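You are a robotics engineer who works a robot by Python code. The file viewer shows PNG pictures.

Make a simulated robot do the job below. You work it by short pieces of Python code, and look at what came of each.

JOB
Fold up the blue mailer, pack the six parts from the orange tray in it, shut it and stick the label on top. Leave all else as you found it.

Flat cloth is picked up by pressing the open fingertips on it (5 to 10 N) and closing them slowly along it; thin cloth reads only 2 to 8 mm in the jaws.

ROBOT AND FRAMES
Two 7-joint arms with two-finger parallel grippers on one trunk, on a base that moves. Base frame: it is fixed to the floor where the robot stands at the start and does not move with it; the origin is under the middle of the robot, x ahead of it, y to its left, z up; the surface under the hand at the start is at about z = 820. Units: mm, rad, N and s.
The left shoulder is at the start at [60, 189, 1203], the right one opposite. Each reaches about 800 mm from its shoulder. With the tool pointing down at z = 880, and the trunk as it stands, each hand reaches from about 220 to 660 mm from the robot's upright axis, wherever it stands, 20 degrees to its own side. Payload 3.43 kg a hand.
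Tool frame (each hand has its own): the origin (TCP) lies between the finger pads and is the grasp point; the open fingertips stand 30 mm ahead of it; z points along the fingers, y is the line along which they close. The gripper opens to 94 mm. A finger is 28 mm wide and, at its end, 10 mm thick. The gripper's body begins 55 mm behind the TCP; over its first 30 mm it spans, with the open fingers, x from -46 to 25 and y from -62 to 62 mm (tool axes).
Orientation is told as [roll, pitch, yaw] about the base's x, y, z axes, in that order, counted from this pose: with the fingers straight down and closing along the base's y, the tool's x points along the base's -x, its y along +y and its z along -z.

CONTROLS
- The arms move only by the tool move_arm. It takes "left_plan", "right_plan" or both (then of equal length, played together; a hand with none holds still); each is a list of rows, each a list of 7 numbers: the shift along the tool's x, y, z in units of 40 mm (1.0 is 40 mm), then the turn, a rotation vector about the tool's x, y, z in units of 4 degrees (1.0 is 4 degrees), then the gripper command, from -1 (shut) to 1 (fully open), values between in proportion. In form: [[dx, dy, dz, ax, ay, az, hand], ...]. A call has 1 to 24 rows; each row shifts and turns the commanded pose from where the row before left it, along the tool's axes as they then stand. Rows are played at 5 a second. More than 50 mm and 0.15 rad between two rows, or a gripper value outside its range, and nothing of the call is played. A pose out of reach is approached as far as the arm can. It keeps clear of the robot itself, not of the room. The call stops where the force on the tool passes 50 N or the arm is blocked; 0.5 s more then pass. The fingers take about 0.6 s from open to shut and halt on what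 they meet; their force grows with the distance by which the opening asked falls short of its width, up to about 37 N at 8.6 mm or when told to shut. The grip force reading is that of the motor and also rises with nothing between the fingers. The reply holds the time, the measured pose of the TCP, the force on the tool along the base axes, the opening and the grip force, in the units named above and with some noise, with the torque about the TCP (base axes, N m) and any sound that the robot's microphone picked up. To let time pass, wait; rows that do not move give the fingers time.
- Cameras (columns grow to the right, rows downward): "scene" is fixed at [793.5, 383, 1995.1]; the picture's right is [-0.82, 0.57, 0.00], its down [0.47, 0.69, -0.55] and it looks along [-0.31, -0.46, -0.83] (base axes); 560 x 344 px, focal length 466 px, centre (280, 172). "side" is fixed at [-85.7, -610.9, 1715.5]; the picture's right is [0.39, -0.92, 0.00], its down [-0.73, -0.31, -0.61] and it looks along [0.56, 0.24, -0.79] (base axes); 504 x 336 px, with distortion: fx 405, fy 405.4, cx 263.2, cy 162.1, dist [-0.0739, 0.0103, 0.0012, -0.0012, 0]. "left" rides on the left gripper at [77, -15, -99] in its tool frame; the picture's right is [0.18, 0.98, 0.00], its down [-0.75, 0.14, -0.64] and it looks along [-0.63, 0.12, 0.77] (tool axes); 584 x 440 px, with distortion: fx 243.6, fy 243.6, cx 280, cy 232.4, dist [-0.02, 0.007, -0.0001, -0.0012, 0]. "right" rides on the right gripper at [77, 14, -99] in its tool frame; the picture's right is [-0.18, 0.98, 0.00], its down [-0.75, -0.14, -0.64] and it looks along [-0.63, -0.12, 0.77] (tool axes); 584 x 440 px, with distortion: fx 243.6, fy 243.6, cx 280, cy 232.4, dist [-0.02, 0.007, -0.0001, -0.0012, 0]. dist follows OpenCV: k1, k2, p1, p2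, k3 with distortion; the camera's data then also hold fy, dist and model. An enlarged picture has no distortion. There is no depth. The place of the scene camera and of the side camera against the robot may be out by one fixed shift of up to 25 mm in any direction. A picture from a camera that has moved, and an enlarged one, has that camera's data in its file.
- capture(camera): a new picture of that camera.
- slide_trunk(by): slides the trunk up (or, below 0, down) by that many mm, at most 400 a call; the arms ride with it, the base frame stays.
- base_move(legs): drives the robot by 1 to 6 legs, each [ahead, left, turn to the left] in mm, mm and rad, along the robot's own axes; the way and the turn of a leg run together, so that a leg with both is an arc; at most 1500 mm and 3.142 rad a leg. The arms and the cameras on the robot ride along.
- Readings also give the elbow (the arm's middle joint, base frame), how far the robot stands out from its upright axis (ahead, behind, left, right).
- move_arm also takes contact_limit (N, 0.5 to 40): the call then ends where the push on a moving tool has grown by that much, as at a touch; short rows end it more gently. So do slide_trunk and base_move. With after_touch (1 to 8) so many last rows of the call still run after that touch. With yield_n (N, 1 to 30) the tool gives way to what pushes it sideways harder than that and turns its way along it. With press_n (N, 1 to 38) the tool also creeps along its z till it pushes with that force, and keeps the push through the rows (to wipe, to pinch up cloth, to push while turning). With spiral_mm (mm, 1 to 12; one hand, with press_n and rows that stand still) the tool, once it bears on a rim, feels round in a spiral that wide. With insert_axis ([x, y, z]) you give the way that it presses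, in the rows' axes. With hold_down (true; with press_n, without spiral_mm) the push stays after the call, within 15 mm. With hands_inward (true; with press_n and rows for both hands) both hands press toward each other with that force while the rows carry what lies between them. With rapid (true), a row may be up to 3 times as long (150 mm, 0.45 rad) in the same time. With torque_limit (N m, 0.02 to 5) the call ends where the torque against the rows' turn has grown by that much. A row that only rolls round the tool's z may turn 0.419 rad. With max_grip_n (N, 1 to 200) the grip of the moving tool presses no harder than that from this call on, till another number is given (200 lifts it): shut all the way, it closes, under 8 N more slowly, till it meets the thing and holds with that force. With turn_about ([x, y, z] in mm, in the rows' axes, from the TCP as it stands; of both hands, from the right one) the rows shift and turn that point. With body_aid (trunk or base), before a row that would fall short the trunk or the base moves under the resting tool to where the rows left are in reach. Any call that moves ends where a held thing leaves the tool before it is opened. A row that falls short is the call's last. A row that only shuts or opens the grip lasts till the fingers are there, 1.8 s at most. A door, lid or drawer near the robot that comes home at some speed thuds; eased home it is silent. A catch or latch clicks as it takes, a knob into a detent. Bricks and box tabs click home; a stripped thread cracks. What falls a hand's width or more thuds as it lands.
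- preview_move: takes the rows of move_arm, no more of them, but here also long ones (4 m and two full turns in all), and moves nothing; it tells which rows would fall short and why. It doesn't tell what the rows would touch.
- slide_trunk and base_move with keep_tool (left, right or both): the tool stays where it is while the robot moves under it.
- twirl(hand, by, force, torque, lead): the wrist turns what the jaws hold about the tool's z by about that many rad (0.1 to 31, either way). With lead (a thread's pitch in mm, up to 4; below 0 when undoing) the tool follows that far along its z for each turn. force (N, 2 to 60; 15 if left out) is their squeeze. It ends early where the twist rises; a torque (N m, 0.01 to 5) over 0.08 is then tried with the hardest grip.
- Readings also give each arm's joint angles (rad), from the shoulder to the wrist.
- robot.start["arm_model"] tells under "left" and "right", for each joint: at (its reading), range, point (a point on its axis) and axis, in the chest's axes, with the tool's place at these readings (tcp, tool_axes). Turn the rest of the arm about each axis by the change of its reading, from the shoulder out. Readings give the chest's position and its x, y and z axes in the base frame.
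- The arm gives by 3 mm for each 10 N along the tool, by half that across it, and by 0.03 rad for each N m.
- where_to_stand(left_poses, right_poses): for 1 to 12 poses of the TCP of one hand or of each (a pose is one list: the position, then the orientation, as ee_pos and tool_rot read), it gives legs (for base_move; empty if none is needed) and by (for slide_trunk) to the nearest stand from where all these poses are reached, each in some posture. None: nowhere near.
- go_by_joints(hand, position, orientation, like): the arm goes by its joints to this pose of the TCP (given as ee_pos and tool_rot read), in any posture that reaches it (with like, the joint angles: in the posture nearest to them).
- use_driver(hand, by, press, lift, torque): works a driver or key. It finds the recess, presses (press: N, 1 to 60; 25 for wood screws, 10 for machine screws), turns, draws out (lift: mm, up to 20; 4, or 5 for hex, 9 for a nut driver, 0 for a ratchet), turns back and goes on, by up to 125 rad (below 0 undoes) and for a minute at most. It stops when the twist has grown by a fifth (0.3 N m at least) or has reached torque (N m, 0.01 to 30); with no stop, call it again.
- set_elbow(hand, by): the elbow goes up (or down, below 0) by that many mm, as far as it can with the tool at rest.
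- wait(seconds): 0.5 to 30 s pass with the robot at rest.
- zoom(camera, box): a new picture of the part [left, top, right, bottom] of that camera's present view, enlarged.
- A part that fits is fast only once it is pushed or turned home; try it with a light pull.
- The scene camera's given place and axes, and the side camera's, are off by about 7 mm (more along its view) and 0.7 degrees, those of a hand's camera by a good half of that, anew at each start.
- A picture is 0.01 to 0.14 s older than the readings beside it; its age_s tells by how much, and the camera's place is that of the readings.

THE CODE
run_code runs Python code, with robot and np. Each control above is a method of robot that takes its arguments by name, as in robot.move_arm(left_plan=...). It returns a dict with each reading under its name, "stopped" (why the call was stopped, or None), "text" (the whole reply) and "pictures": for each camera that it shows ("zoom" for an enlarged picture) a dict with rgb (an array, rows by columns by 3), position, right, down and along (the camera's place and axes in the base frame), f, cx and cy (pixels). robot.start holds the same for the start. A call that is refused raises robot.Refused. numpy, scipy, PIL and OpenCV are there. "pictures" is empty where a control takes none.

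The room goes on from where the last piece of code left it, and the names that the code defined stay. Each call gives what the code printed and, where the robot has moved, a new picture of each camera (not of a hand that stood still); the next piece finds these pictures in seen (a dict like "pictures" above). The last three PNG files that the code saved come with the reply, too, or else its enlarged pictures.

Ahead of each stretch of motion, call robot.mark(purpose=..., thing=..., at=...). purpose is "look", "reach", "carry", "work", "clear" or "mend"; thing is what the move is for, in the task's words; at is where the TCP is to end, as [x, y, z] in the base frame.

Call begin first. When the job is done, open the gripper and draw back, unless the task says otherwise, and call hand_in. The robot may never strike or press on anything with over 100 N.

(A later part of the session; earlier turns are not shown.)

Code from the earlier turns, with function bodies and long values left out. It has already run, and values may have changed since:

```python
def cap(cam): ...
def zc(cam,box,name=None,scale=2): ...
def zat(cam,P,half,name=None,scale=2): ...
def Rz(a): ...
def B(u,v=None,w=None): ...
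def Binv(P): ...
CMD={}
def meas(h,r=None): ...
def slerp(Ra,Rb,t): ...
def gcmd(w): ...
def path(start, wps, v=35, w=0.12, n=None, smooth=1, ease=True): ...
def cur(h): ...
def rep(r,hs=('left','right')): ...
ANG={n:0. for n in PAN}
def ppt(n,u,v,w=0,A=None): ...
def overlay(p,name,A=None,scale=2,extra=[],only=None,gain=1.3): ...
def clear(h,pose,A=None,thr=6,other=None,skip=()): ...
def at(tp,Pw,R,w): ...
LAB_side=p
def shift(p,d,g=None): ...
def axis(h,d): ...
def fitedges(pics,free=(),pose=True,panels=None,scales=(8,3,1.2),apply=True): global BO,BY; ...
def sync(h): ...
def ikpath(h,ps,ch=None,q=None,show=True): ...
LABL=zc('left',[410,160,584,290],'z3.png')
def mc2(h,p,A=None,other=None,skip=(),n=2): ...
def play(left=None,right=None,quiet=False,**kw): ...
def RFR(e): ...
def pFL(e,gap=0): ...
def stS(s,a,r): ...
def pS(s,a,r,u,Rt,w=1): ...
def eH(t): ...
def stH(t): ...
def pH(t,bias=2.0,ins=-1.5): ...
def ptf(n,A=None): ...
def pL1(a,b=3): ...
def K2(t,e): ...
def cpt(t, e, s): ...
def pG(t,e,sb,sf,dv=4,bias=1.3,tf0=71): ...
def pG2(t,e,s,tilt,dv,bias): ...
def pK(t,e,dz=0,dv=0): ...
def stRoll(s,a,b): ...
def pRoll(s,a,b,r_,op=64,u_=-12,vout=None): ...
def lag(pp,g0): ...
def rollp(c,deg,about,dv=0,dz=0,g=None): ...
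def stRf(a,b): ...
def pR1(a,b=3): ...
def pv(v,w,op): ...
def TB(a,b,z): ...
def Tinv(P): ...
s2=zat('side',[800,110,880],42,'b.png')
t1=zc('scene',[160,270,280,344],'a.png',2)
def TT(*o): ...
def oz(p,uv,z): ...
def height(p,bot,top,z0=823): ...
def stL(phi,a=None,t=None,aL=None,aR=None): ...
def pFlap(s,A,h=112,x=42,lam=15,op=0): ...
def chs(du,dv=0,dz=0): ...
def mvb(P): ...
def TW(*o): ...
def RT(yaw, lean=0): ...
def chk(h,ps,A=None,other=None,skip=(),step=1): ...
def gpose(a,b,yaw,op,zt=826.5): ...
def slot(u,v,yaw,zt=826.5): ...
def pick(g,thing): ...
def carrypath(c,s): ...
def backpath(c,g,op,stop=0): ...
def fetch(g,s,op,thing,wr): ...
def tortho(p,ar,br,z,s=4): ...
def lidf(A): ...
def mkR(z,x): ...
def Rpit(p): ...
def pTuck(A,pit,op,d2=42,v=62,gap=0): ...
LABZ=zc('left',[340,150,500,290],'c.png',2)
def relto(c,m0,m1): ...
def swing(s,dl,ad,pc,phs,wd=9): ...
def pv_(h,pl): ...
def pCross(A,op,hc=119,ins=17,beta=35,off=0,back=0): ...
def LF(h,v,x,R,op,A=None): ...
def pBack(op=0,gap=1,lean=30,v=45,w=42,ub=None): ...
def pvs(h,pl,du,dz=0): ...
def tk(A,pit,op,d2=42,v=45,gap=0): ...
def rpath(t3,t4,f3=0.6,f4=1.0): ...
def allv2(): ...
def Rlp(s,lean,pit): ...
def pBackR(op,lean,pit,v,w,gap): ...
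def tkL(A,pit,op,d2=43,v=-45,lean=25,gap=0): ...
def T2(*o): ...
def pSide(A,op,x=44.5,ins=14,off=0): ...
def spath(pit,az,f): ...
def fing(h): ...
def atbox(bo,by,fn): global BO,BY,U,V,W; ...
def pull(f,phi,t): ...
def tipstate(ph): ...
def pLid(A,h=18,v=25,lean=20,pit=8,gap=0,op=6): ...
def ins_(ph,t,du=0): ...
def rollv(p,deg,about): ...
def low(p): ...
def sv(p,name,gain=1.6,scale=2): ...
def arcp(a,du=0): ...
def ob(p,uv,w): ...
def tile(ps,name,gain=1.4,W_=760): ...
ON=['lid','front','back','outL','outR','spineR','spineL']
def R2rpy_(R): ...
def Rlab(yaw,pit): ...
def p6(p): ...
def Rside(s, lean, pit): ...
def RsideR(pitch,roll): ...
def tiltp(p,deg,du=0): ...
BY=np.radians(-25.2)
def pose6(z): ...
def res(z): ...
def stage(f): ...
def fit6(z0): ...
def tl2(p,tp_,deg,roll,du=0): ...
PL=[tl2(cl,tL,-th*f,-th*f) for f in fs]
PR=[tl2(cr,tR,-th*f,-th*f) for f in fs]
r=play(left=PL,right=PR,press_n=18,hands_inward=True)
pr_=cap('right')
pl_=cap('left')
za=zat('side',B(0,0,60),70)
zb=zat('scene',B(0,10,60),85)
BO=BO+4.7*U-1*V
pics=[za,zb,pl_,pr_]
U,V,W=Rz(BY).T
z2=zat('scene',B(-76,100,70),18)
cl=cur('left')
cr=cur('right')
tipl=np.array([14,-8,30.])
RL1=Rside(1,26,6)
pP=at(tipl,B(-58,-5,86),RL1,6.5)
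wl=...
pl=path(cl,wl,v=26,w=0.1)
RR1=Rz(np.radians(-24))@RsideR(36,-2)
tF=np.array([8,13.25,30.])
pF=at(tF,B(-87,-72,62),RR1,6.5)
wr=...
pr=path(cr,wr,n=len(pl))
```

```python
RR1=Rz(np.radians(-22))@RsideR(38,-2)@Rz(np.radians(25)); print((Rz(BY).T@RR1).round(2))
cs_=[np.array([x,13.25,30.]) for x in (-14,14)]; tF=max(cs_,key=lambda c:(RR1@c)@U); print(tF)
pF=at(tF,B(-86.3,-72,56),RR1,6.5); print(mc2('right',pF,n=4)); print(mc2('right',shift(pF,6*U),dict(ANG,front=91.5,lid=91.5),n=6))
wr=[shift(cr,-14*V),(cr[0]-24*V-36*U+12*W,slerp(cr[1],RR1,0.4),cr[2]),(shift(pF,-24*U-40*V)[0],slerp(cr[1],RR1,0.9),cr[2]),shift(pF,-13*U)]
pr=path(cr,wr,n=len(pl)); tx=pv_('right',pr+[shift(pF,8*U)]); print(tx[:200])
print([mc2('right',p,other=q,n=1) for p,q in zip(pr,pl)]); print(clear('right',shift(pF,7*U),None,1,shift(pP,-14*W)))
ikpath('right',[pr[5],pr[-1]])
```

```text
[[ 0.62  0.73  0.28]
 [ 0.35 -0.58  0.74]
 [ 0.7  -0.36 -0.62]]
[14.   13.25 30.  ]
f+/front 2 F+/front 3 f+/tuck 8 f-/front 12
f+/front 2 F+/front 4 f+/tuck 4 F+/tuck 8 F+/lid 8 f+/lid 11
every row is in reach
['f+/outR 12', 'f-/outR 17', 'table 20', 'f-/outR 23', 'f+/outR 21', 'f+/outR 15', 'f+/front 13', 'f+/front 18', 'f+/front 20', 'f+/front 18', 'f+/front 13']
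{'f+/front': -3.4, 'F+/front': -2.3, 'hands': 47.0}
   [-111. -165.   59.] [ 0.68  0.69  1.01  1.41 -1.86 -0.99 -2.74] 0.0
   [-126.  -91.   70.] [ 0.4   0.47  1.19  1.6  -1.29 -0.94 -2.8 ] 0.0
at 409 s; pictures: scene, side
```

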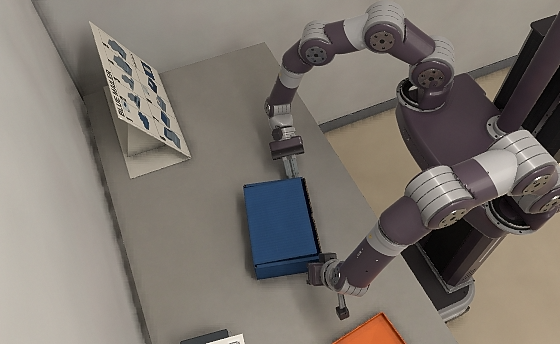

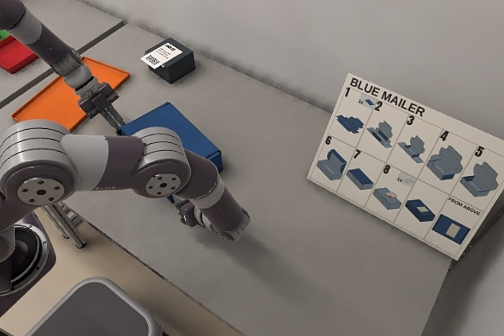

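```python
robot.mark(purpose='reach',thing='blue mailer: lid and front wall',at=[float(a) for a in pP[0]])
r=play(left=pl,right=pr); sync('left'); sync('right')
c=cur('left'); print(Binv(c[0]+c[1]@tipl))
robot.mark(purpose='work',thing='blue mailer: press the lid home',at=[float(a) for a in (pP[0]-14*W)])
r=play(left=[shift(pP,6*W),shift(pP,0*W),shift(pP,-5*W-0.5*U),shift(pP,-10*W-0.7*U),shift(pP,-14*W-0.8*U),shift(pP,-17*W-0.8*U)],contact_limit=14)
m=meas('left'); print(Binv(m[0]+m[1]@tipl))
pr_=cap('right'); za=zat('side',B(0,0,60),70); zb=zat('scene',B(0,10,60),85); sv(za,'a.png'); sv(zb,'b.png'); sv(pr_,'c.png',1.2)
```

```text
t 411.7 stopped: None {"left joints allow a turn about the tool's z of": [4.189, -2.094], "right joints allow a turn about the tool's z of": [6.109, -0.349], 'stops so far': '3, the hardest at 70 N'}
  left P [420.4 -89.3 955.3] cmd-P [3.1  4.61 0.56] dR 0.7 F [-0.4, 0.1, 0.8] T [0.01, 0.02, 0.04] w 7.1 0.0 q [-0.42  0.69  0.48  1.42 -2.23 -0.57  0.93]
  right P [ 321.3 -127.9  890. ] cmd-P [-0.91 -3.59  1.6 ] dR 0.5 F [-0.5, -1.3, 0.3] T [-0.01, 0.0, 0.01] w 7.2 0.1 q [ 0.38  0.45  1.22  1.58 -1.29 -0.94 -2.78]
[-60.12  -9.97  99.53]
t 413.4 stopped: None {"left joints allow a turn about the tool's z of": [4.189, -2.269], 'stops so far': '3, the hardest at 70 N'}
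  left P [423.  -82.2 928.4] cmd-P [-0.22 -2.14 -3.54] dR 0.4 F [1.9, 0.2, 1.7] T [0.02, -0.07, 0.04] w 6.7 0.1 q [-0.41  0.74  0.51  1.38 -2.18 -0.54  0.87]
[-59.56  -3.21  72.55]
at 413 s; pictures: scene, right, left, side, a.png, b.png, c.png
```

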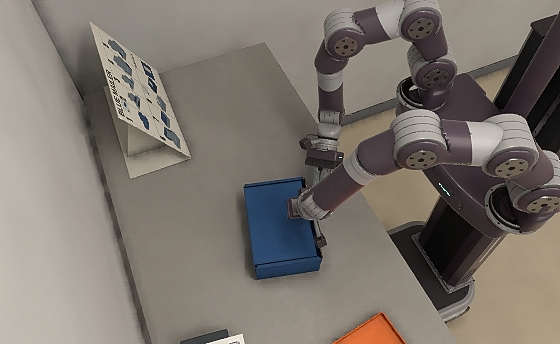

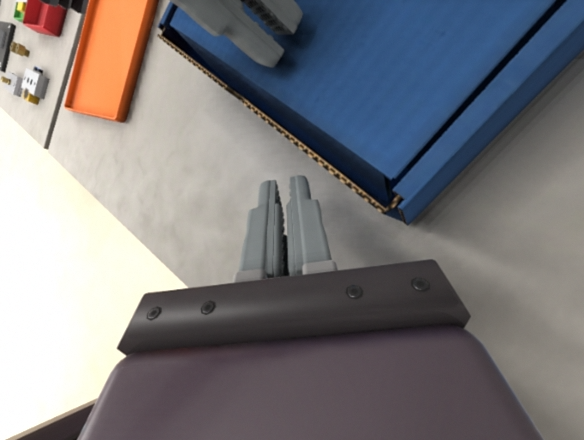

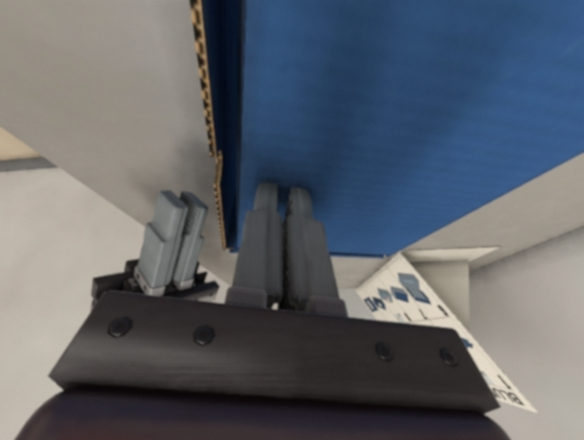

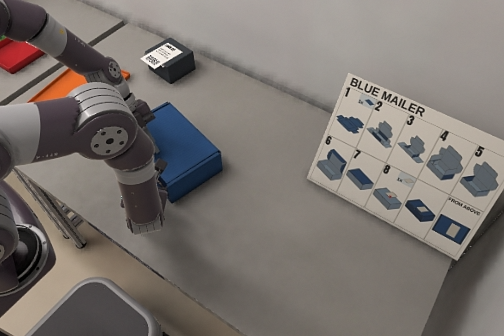

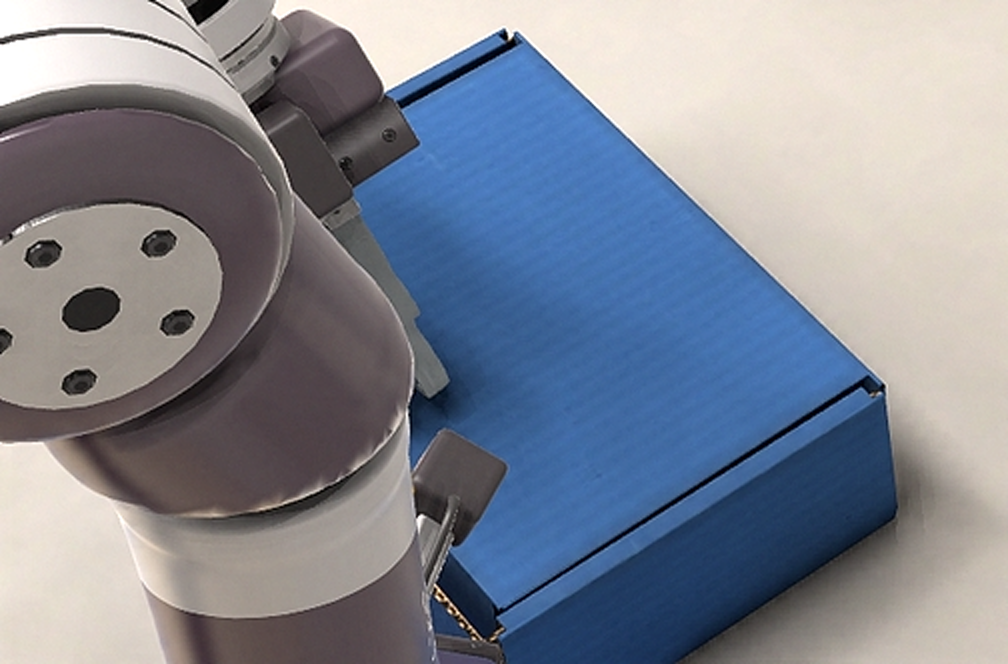

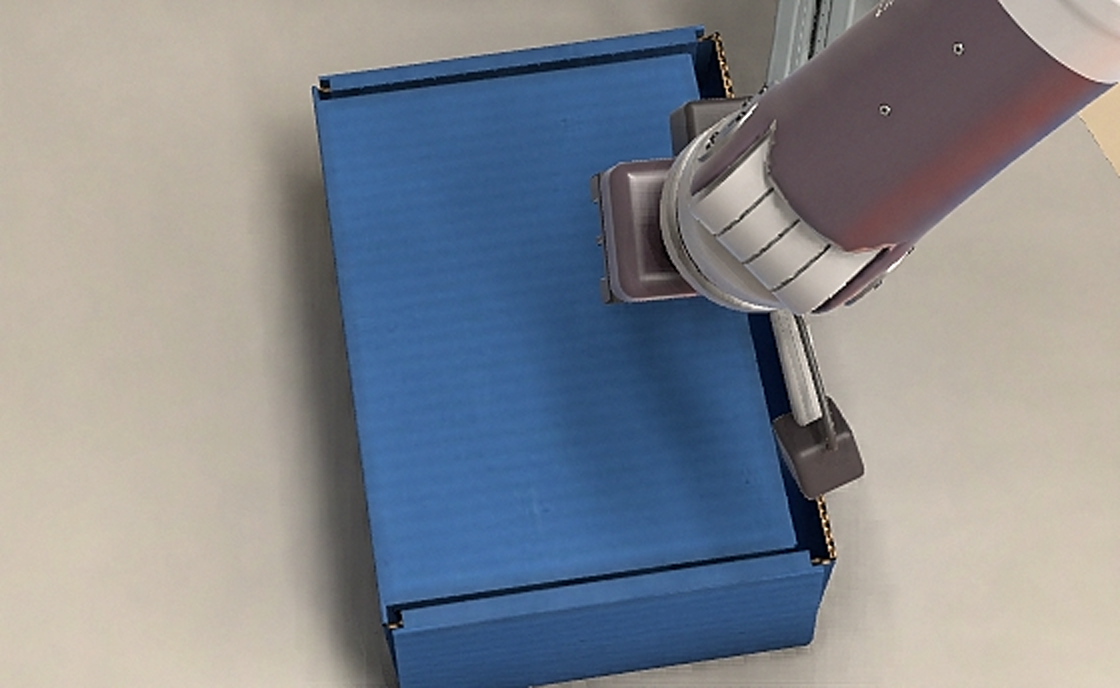

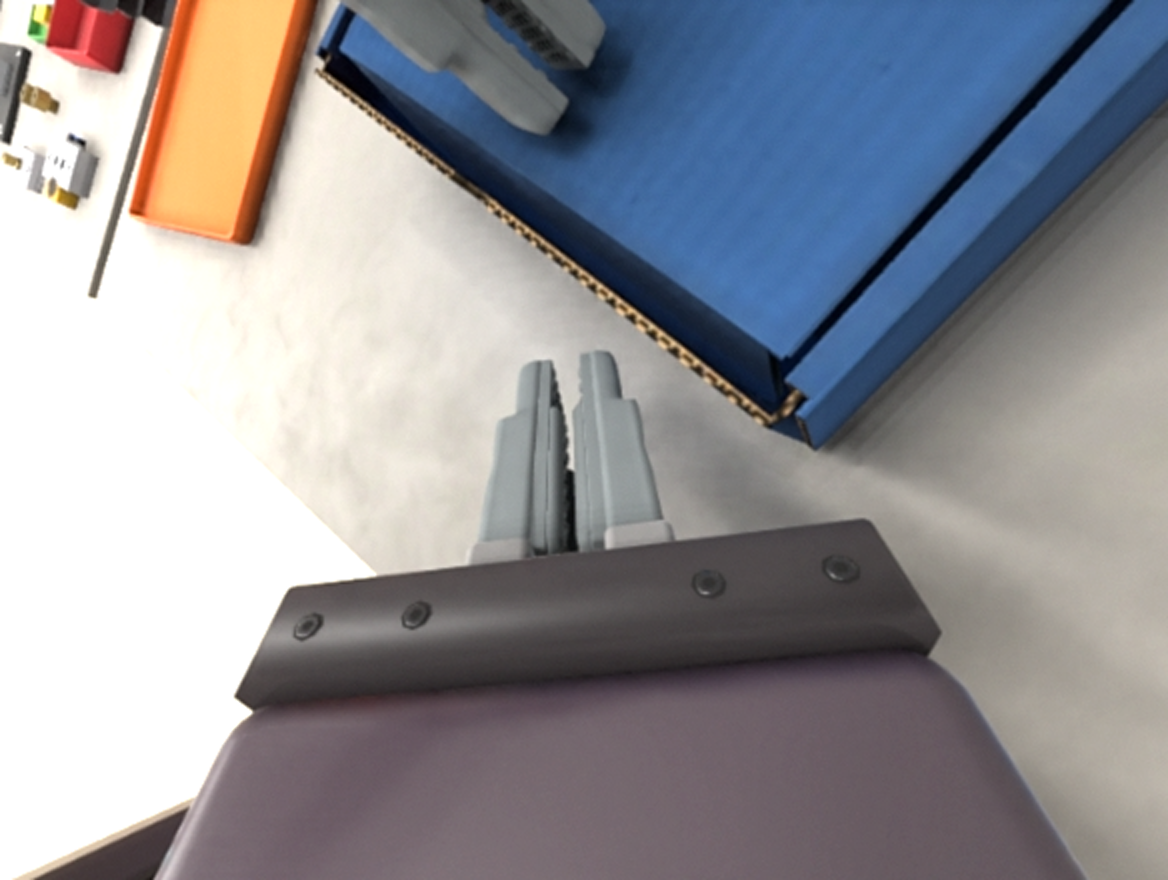

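```python
ANG.update(dict(front=84.5,back=88.5,lid=92,tuck=85))
print(ob(zb,(319,77),73),ob(zb,(703,27),73),ob(zb,(815,567),73),ob(zb,(394,630),73))
c4=np.array([TB(*oz(zb,uv,895.1)) for uv in [(319,77),(703,27),(815,567),(394,630)]]); BO[:2]=c4.mean(0)[:2]; d=(c4[0]-c4[1])+(c4[3]-c4[2]); BY=np.arctan2(d[1],d[0]); print(BO,np.degrees(BY))
pics=[za,zb,cap('left'),pr_]
fitedges(pics,free=('front','back','lid'),scales=(1.5,0.8)); U,V,W=Rz(BY).T
print('phi',ANG['lid']+ANG['back']-90, Binv(ppt('lid',154.45+159,0)))
overlay(zb,'a.png',only=ON); overlay(pr_,'b.png',only=ON,extra=fing('right'))
print(mc2('right',cur('right'),n=3), Binv(CMD['right'][0]+CMD['right'][1]@tF))
```

```text
[  81.2 -125.6   73. ] [ -83.9 -124.3   73. ] [-80.9 126.6  73. ] [ 81.  126.3  73. ]
[ 473.34 -103.    822.1 ] -26.07566730426122
fit [ 472.64 -105.05  822.1 ] -26.29 {'front': np.float64(87.8), 'back': np.float64(87.9), 'lid': np.float64(92.6)} inliers 309 of 1731
phi 90.56904218047461 [-74.83   0.    69.77]
f+/front 15 F+/front 17 f+/tuck 22 [-98.2  -67.33  55.2 ]
at 413 s; pictures: a.png, b.png
```

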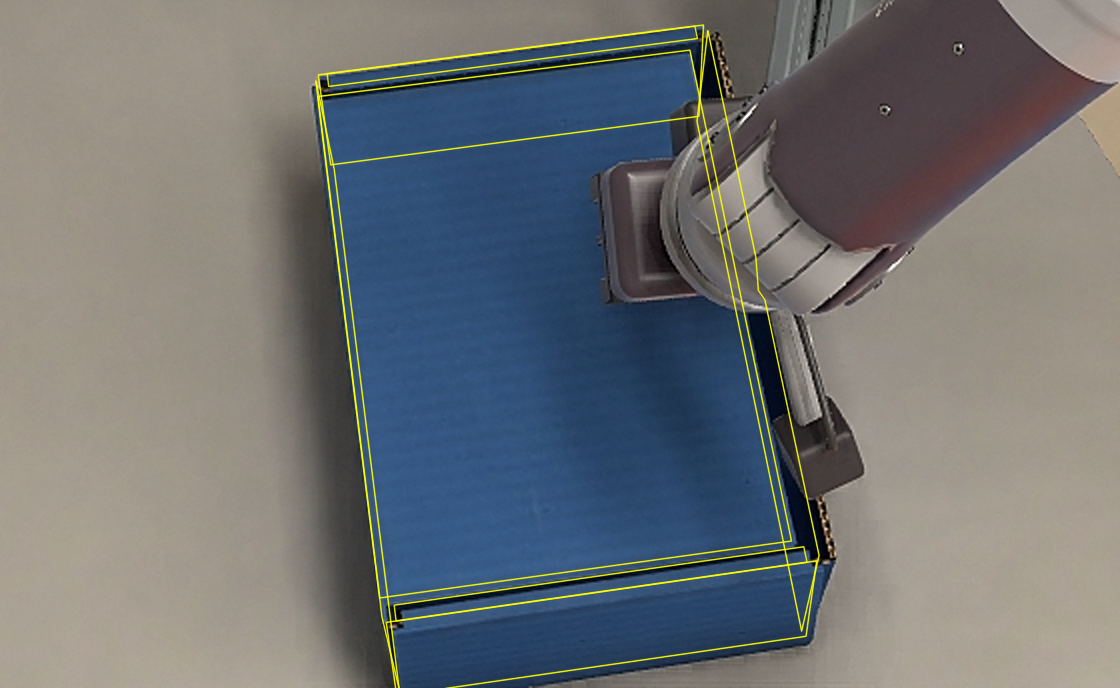

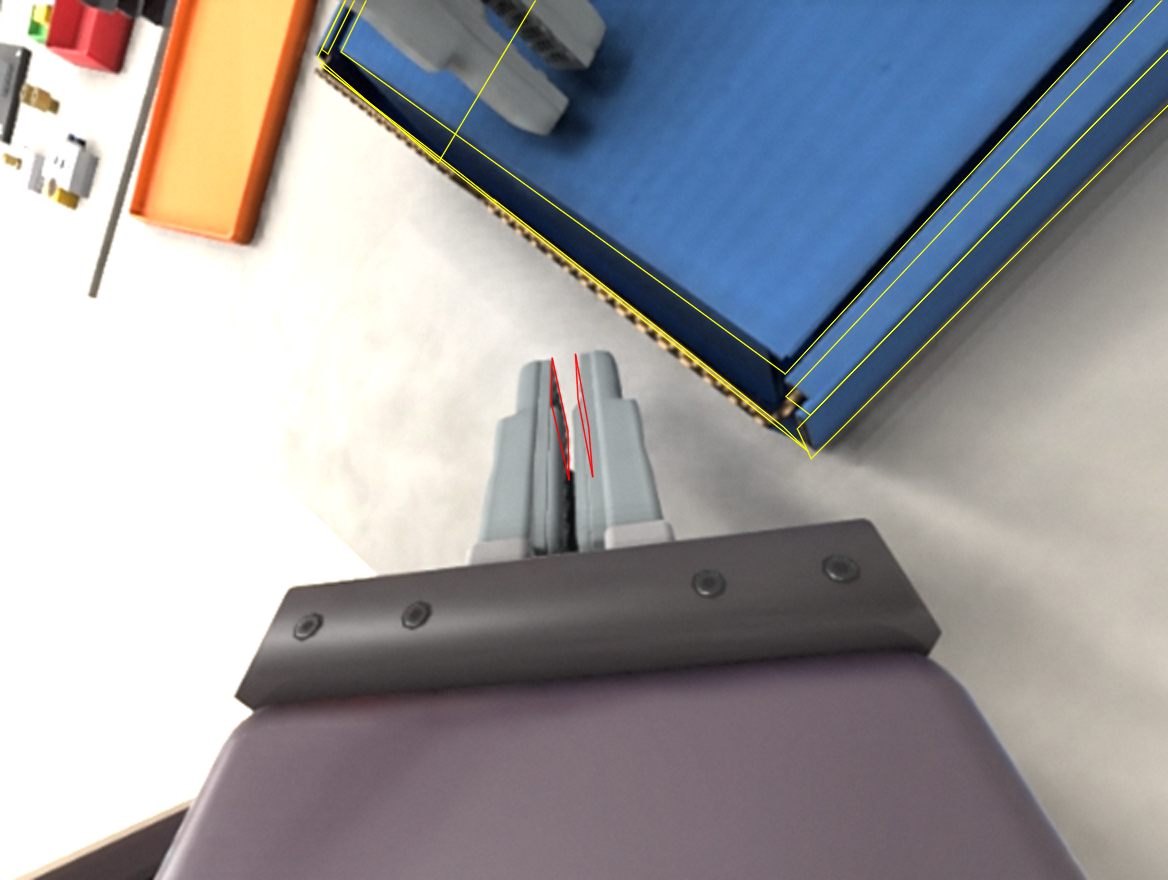

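```python
BO=np.array([473.3,-103.0,822.1]); BY=np.radians(-26.1); U,V,W=Rz(BY).T; ANG.update(dict(front=84,back=88,lid=92.6))
cl=cur('left')
robot.mark(purpose='work',thing='blue mailer: press the lid home and hold it',at=[float(a) for a in cl[0]-[0,0,5]])
r=play(left=[shift(cl,-2*W),shift(cl,-4*W),shift(cl,-5*W),shift(cl,-5*W)],press_n=22,insert_axis=axis('left',[0,0,-1]),hold_down=True)
m=meas('left'); print(Binv(m[0]+m[1]@tipl))
cr=cur('right'); u0=Binv(cr[0]+cr[1]@tF)[0]
pr=[shift(cr,(u-u0)*U) for u in (-93,-89,-86,-83.5,-81,-79,-78)]
robot.mark(purpose='work',thing='blue mailer: push the front wall upright',at=[float(a) for a in pr[-1][0]])
r=play(right=pr,contact_limit=15); rep(r)
m=meas('right'); print(Binv(m[0]+m[1]@tF))
pr_=cap('right'); zb=zat('scene',B(0,10,60),85)
overlay(zb,'a.png',only=ON); overlay(pr_,'b.png',only=ON,extra=fing('right'))
```

```text
t 414.6 stopped: None {'left_still pressing with': 22, "left joints allow a turn about the tool's z of": [4.189, -2.269], 'stops so far': '3, the hardest at 70 N'}
  left P [423.9 -84.2 925.3] cmd-P [-1.12 -0.14 -5.44] dR 0.6 F [-2.2, -0.7, 23.2] T [0.02, 0.19, -0.02] w 6.7 0.0 q [-0.41  0.76  0.51  1.36 -2.17 -0.54  0.85]
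[-57.06  -5.79  69.44]
t 416.4 stopped: None {'left_still pressing with': 22, "right joints allow a turn about the tool's z of": [5.934, -0.524], 'stops so far': '3, the hardest at 70 N'}
  right P [ 337.3 -132.5  890.9] cmd-P [ 3.11 -4.39 -0.09] dR 0.4 F [-4.8, 2.1, -2.7] T [0.03, 0.13, 0.1] w 6.8 0.1 q [ 0.37  0.48  1.17  1.54 -1.32 -0.92 -2.71]
t 416.4 stopped: None {'left_still pressing with': 22, "right joints allow a turn about the tool's z of": [5.934, -0.524], 'stops so far': '3, the hardest at 70 N'}
  left P [423.8 -84.1 925.4] cmd-P [ 0.1 -0.1 -0.1] dR 0.2 F [0.0, -1.1, 21.8] T [-0.03, 0.07, -0.02] w 6.6 0.1 q [-0.41  0.76  0.51  1.36 -2.17 -0.54  0.85]
  right P [ 337.3 -132.5  890.9] cmd-P [ 3.11 -4.39 -0.09] dR 0.4 F [-4.8, 2.1, -2.7] T [0.03, 0.13, 0.1] w 6.8 0.1 q [ 0.37  0.48  1.17  1.54 -1.32 -0.92 -2.71]
[-82.86 -66.4   55.27]
at 416 s; pictures: scene, right, side, a.png, b.png
```

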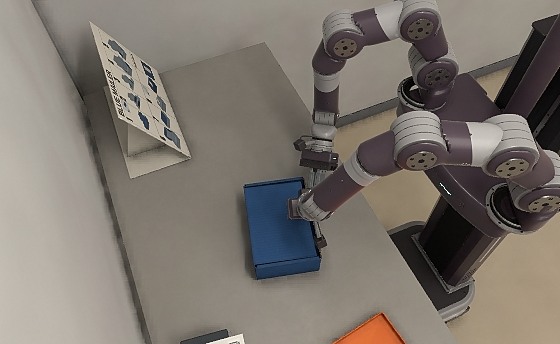

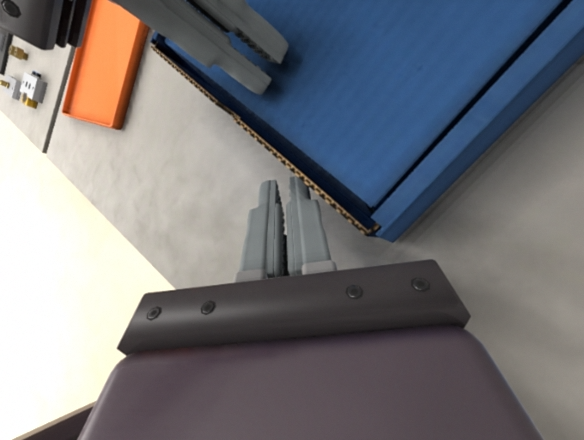

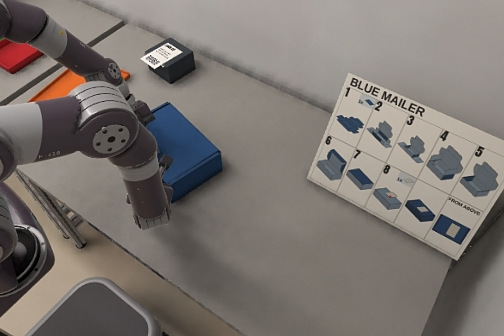

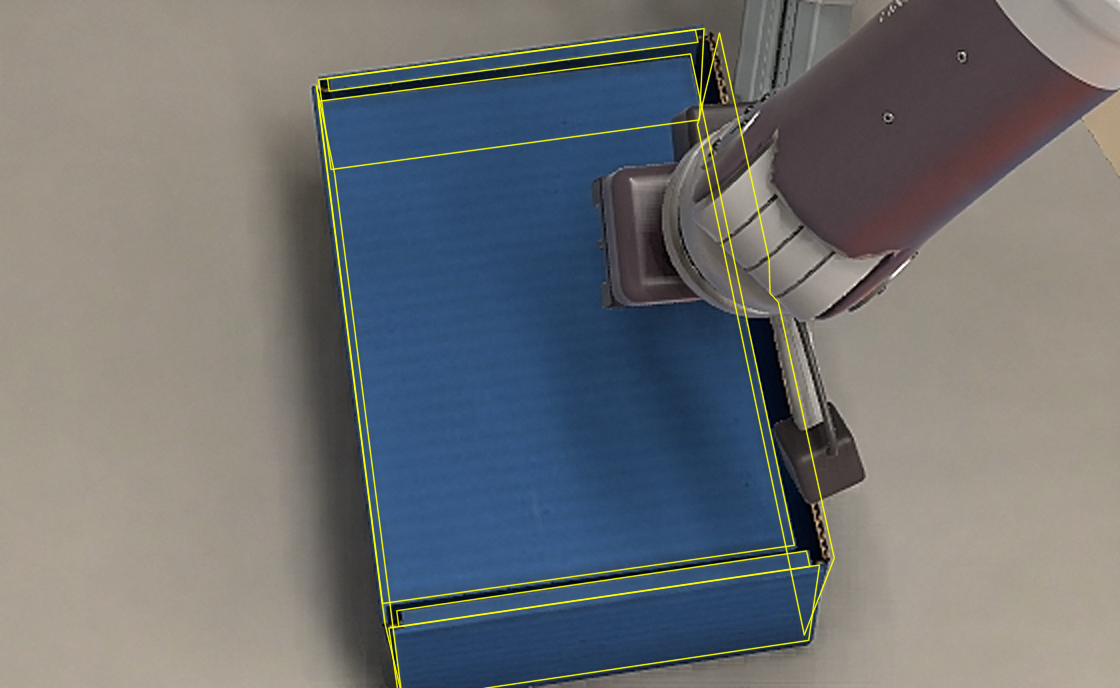

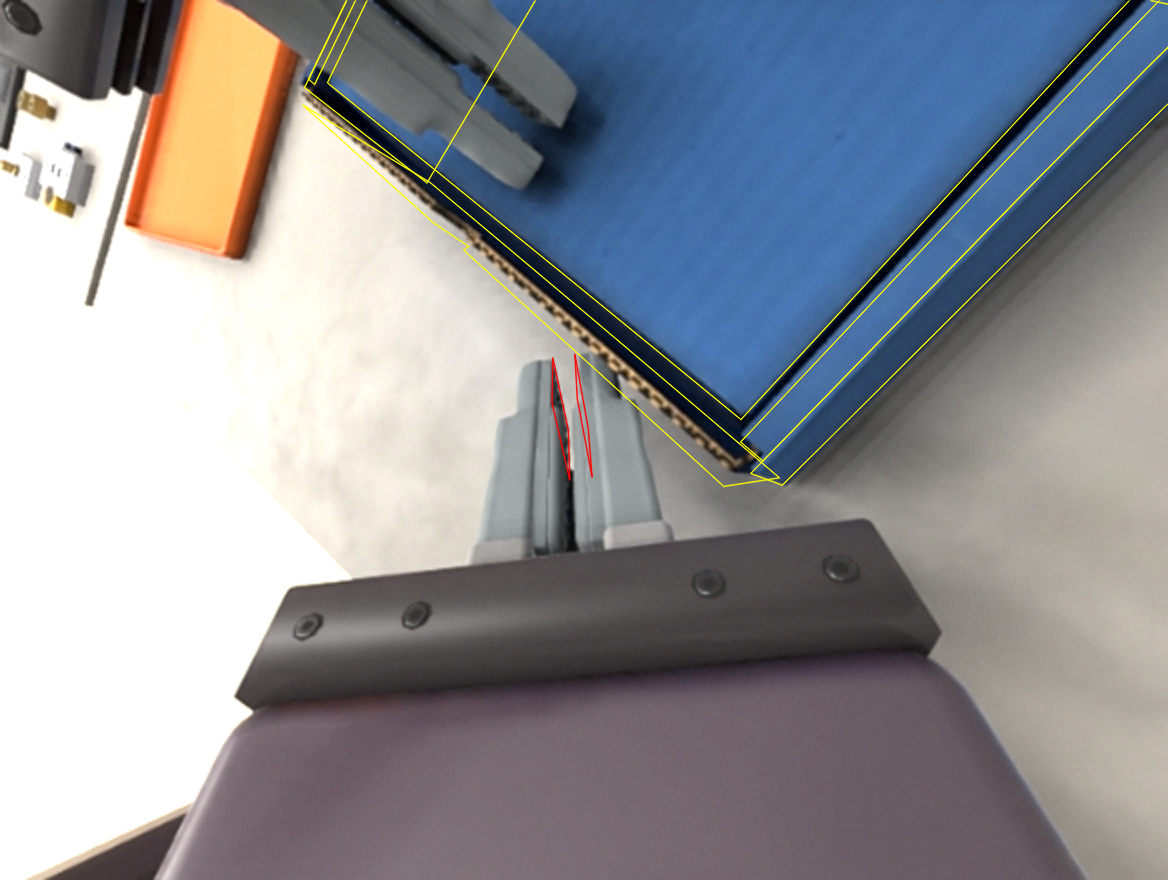

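```python
cr=cur('right')
pr=[shift(cr,d*U) for d in (2,4,6,7.5,7.5)]
robot.mark(purpose='work',thing='blue mailer: push the front wall upright',at=[float(a) for a in pr[-1][0]])
r=play(right=pr,contact_limit=10); rep(r)
m=meas('right'); print(Binv(m[0]+m[1]@tF))
pr_=cap('right'); zb=zat('scene',B(0,10,60),85); ANG['front']=90
overlay(zb,'a.png',only=ON); overlay(pr_,'b.png',only=ON,extra=fing('right'))
```

```text
t 417.5 stopped: None {'left_still pressing with': 22, "right joints allow a turn about the tool's z of": [5.934, -0.524], 'stops so far': '3, the hardest at 70 N'}
  right P [ 342.1 -136.6  891.3] cmd-P [ 5.04 -3.59 -0.49] dR 0.6 F [-8.6, 2.6, 0.4] T [0.06, 0.11, 0.19] w 6.2 0.2 q [ 0.37  0.5   1.16  1.53 -1.33 -0.92 -2.69]
t 417.5 stopped: None {'left_still pressing with': 22, "right joints allow a turn about the tool's z of": [5.934, -0.524], 'stops so far': '3, the hardest at 70 N'}
  left P [424.1 -84.2 925.4] cmd-P [-0.2  0.  -0.1] dR 0.3 F [1.2, -1.1, 20.3] T [-0.02, 0.02, 0.03] w 6.5 0.1 q [-0.41  0.76  0.51  1.36 -2.17 -0.54  0.85]
  right P [ 342.1 -136.6  891.3] cmd-P [ 5.04 -3.59 -0.49] dR 0.6 F [-8.6, 2.6, 0.4] T [0.06, 0.11, 0.19] w 6.2 0.2 q [ 0.37  0.5   1.16  1.53 -1.33 -0.92 -2.69]
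[-76.85 -67.88  55.59]
at 418 s; pictures: scene, right, side, a.png, b.png
```

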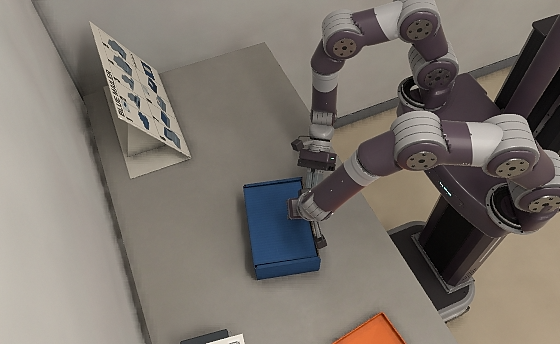

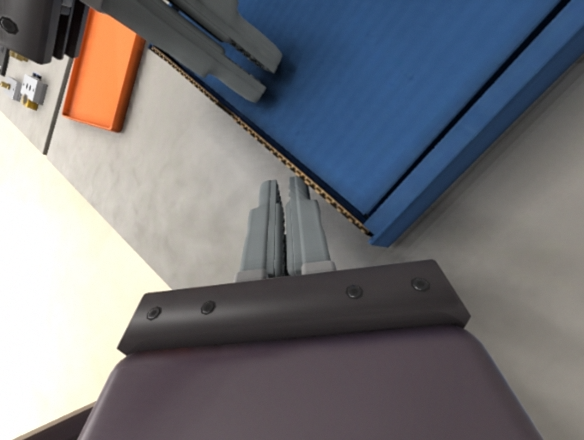

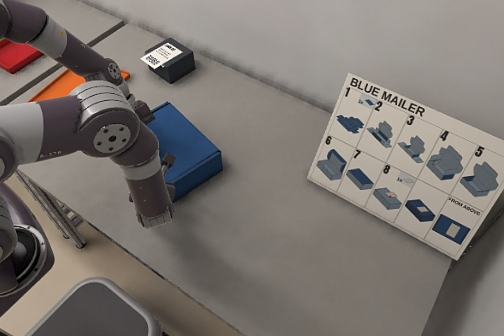

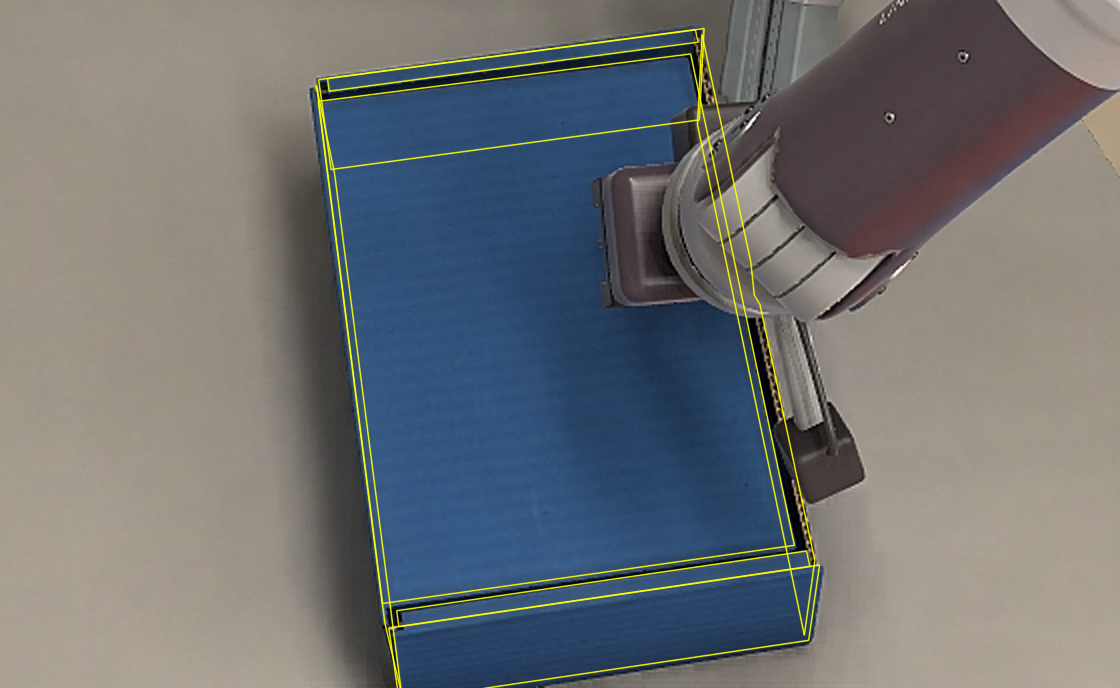

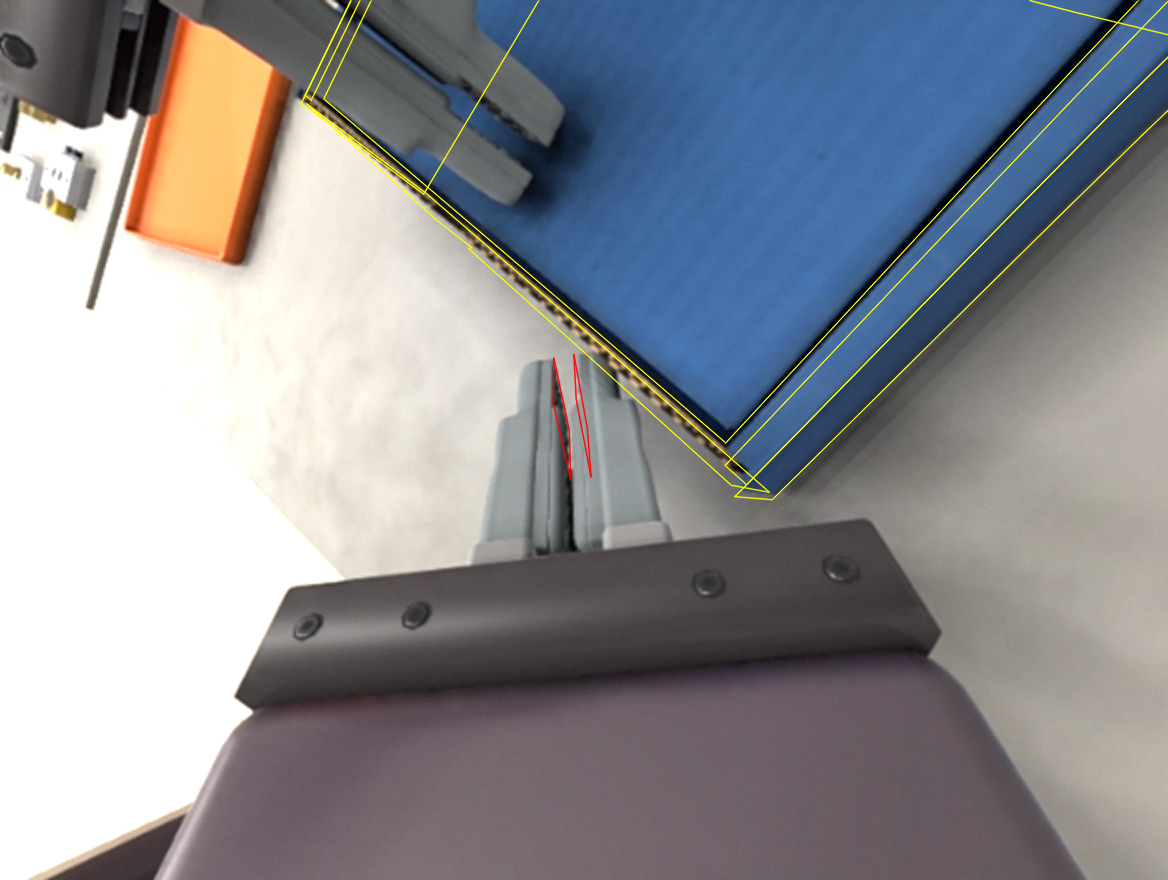

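```python
ANG['front']=91
LZs=zat('side',np.array(TB(540,258,880)),32); sv(LZs,'a.png',1.1)
LZc=zc('scene',[170,300,260,344]); 
tile([LZc,LABZ,s2,t1,LABL,LAB_side],'b.png',1.1)
sv(LABZ,'c.png',1.0)
```

```text
at 418 s; pictures: a.png, b.png, c.png
```

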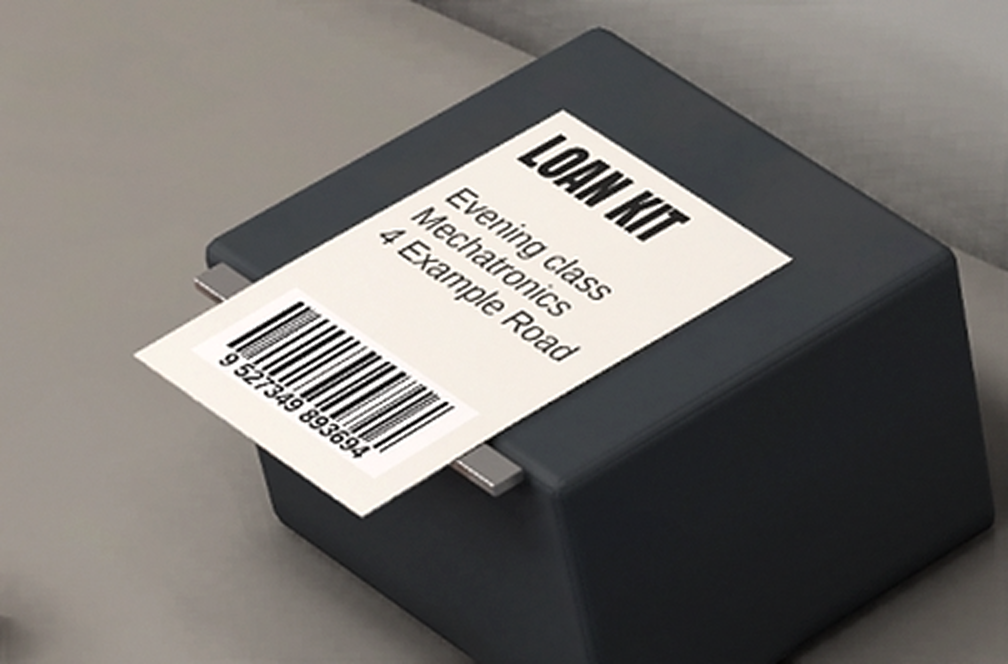

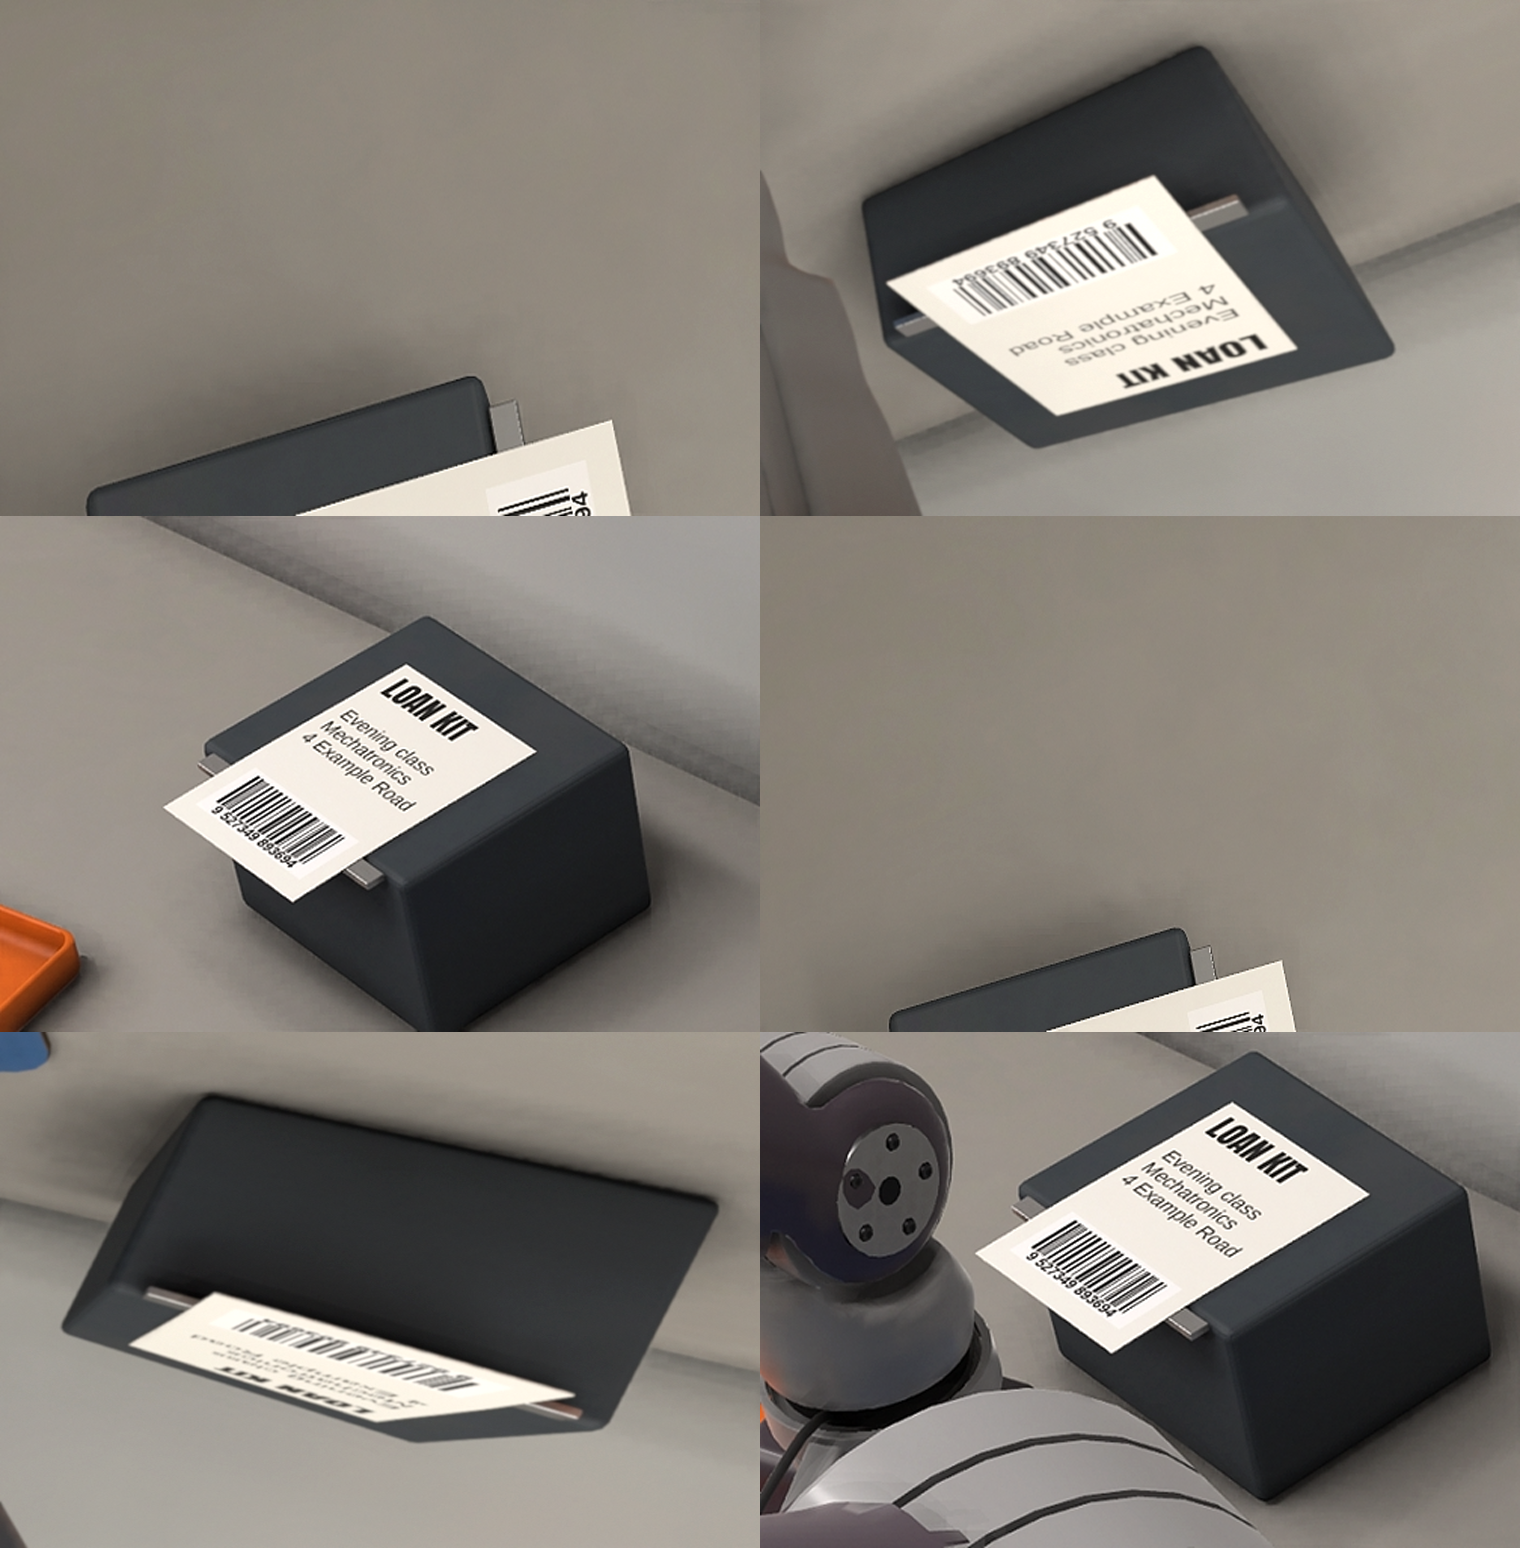

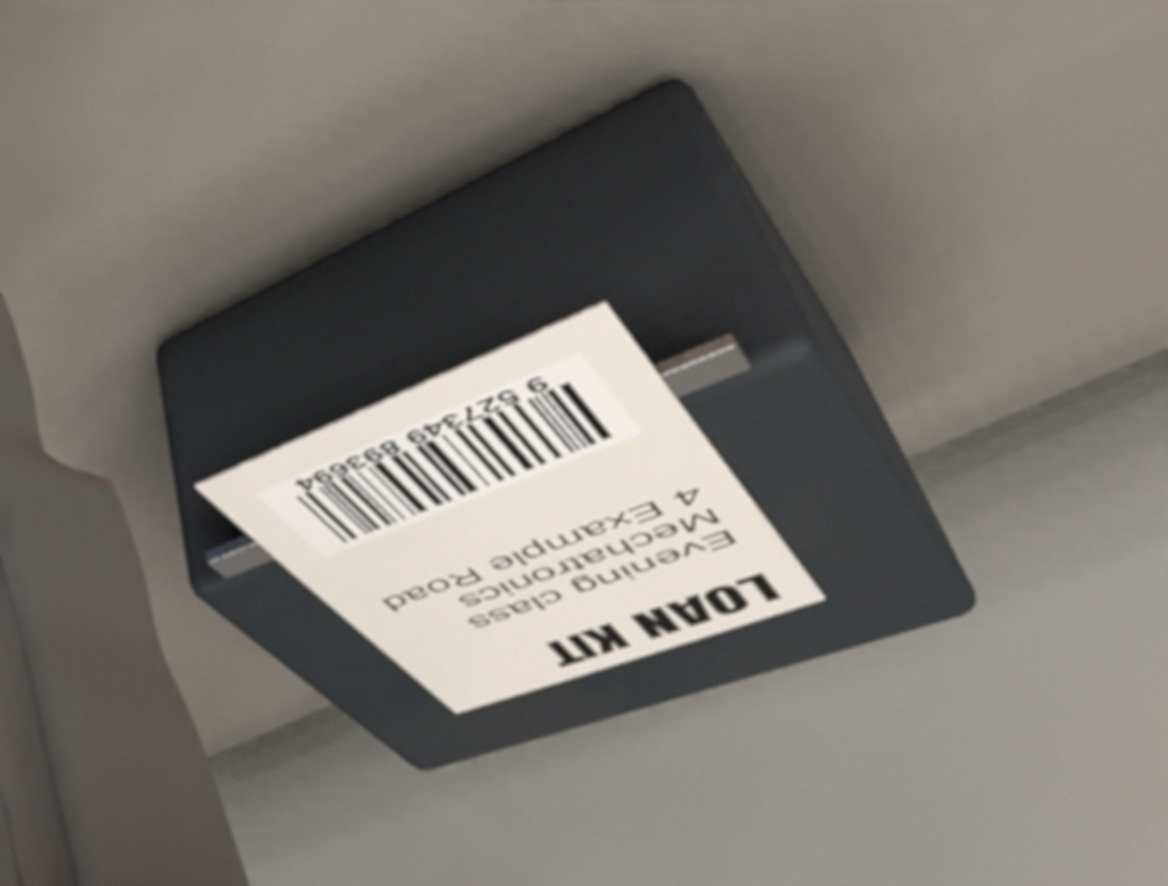

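```python
cl=cur('left'); cr=cur('right')
Rl=Rlab(-19.2,3); dL=np.array([np.cos(np.radians(-19.2)),np.sin(np.radians(-19.2)),0]); E0=np.array(TB(473.5,265.4,894.5))
gLab=at((0,0,13),E0,Rl,22); preL=shift(gLab,-60*dL+[0,0,3])
Rp=Rlab(np.degrees(BY),11); LC=B(3,-14,71.5)
pPl=at((0,0,13+114.5),LC+57*U+1*W,Rp,0)
def Rmid(yaw,pit,roll=0): return Rlab(yaw,pit)@Rz(np.radians(roll))
for dz in (-40,-70,-100):
    up=np.array([0,0,-dz])
    for ym,pm in [(-55,40),(-45,35)]:
        w1=shift(cl,40*W); w2=(B(-10,110,190)+0.7*up,Rmid(ym,pm,0),gcmd(15)); w3=shift(preL,up+[0,0,25])
        pl=path(cl,[w1,w2,w3],n=14)
        tail=[shift(preL,up),shift(gLab,up),shift(gLab,up-40*dL+[0,0,30]),shift(pPl,up+[0,0,50]+120*V+100*U),shift(pPl,up+[0,0,30]),shift(pPl,up),shift(pPl,up-50*U)]
        print(dz,ym,pm,pv_('left',pl+tail)[:420].replace('\n',' | '))
```

```text
-40 -55 40 every row is in reach
-40 -45 35 every row is in reach
-70 -55 40 every row is in reach
-70 -45 35 every row is in reach
-100 -55 40 every row is in reach
-100 -45 35 every row is in reach
at 418 s; pictures: scene, side
```

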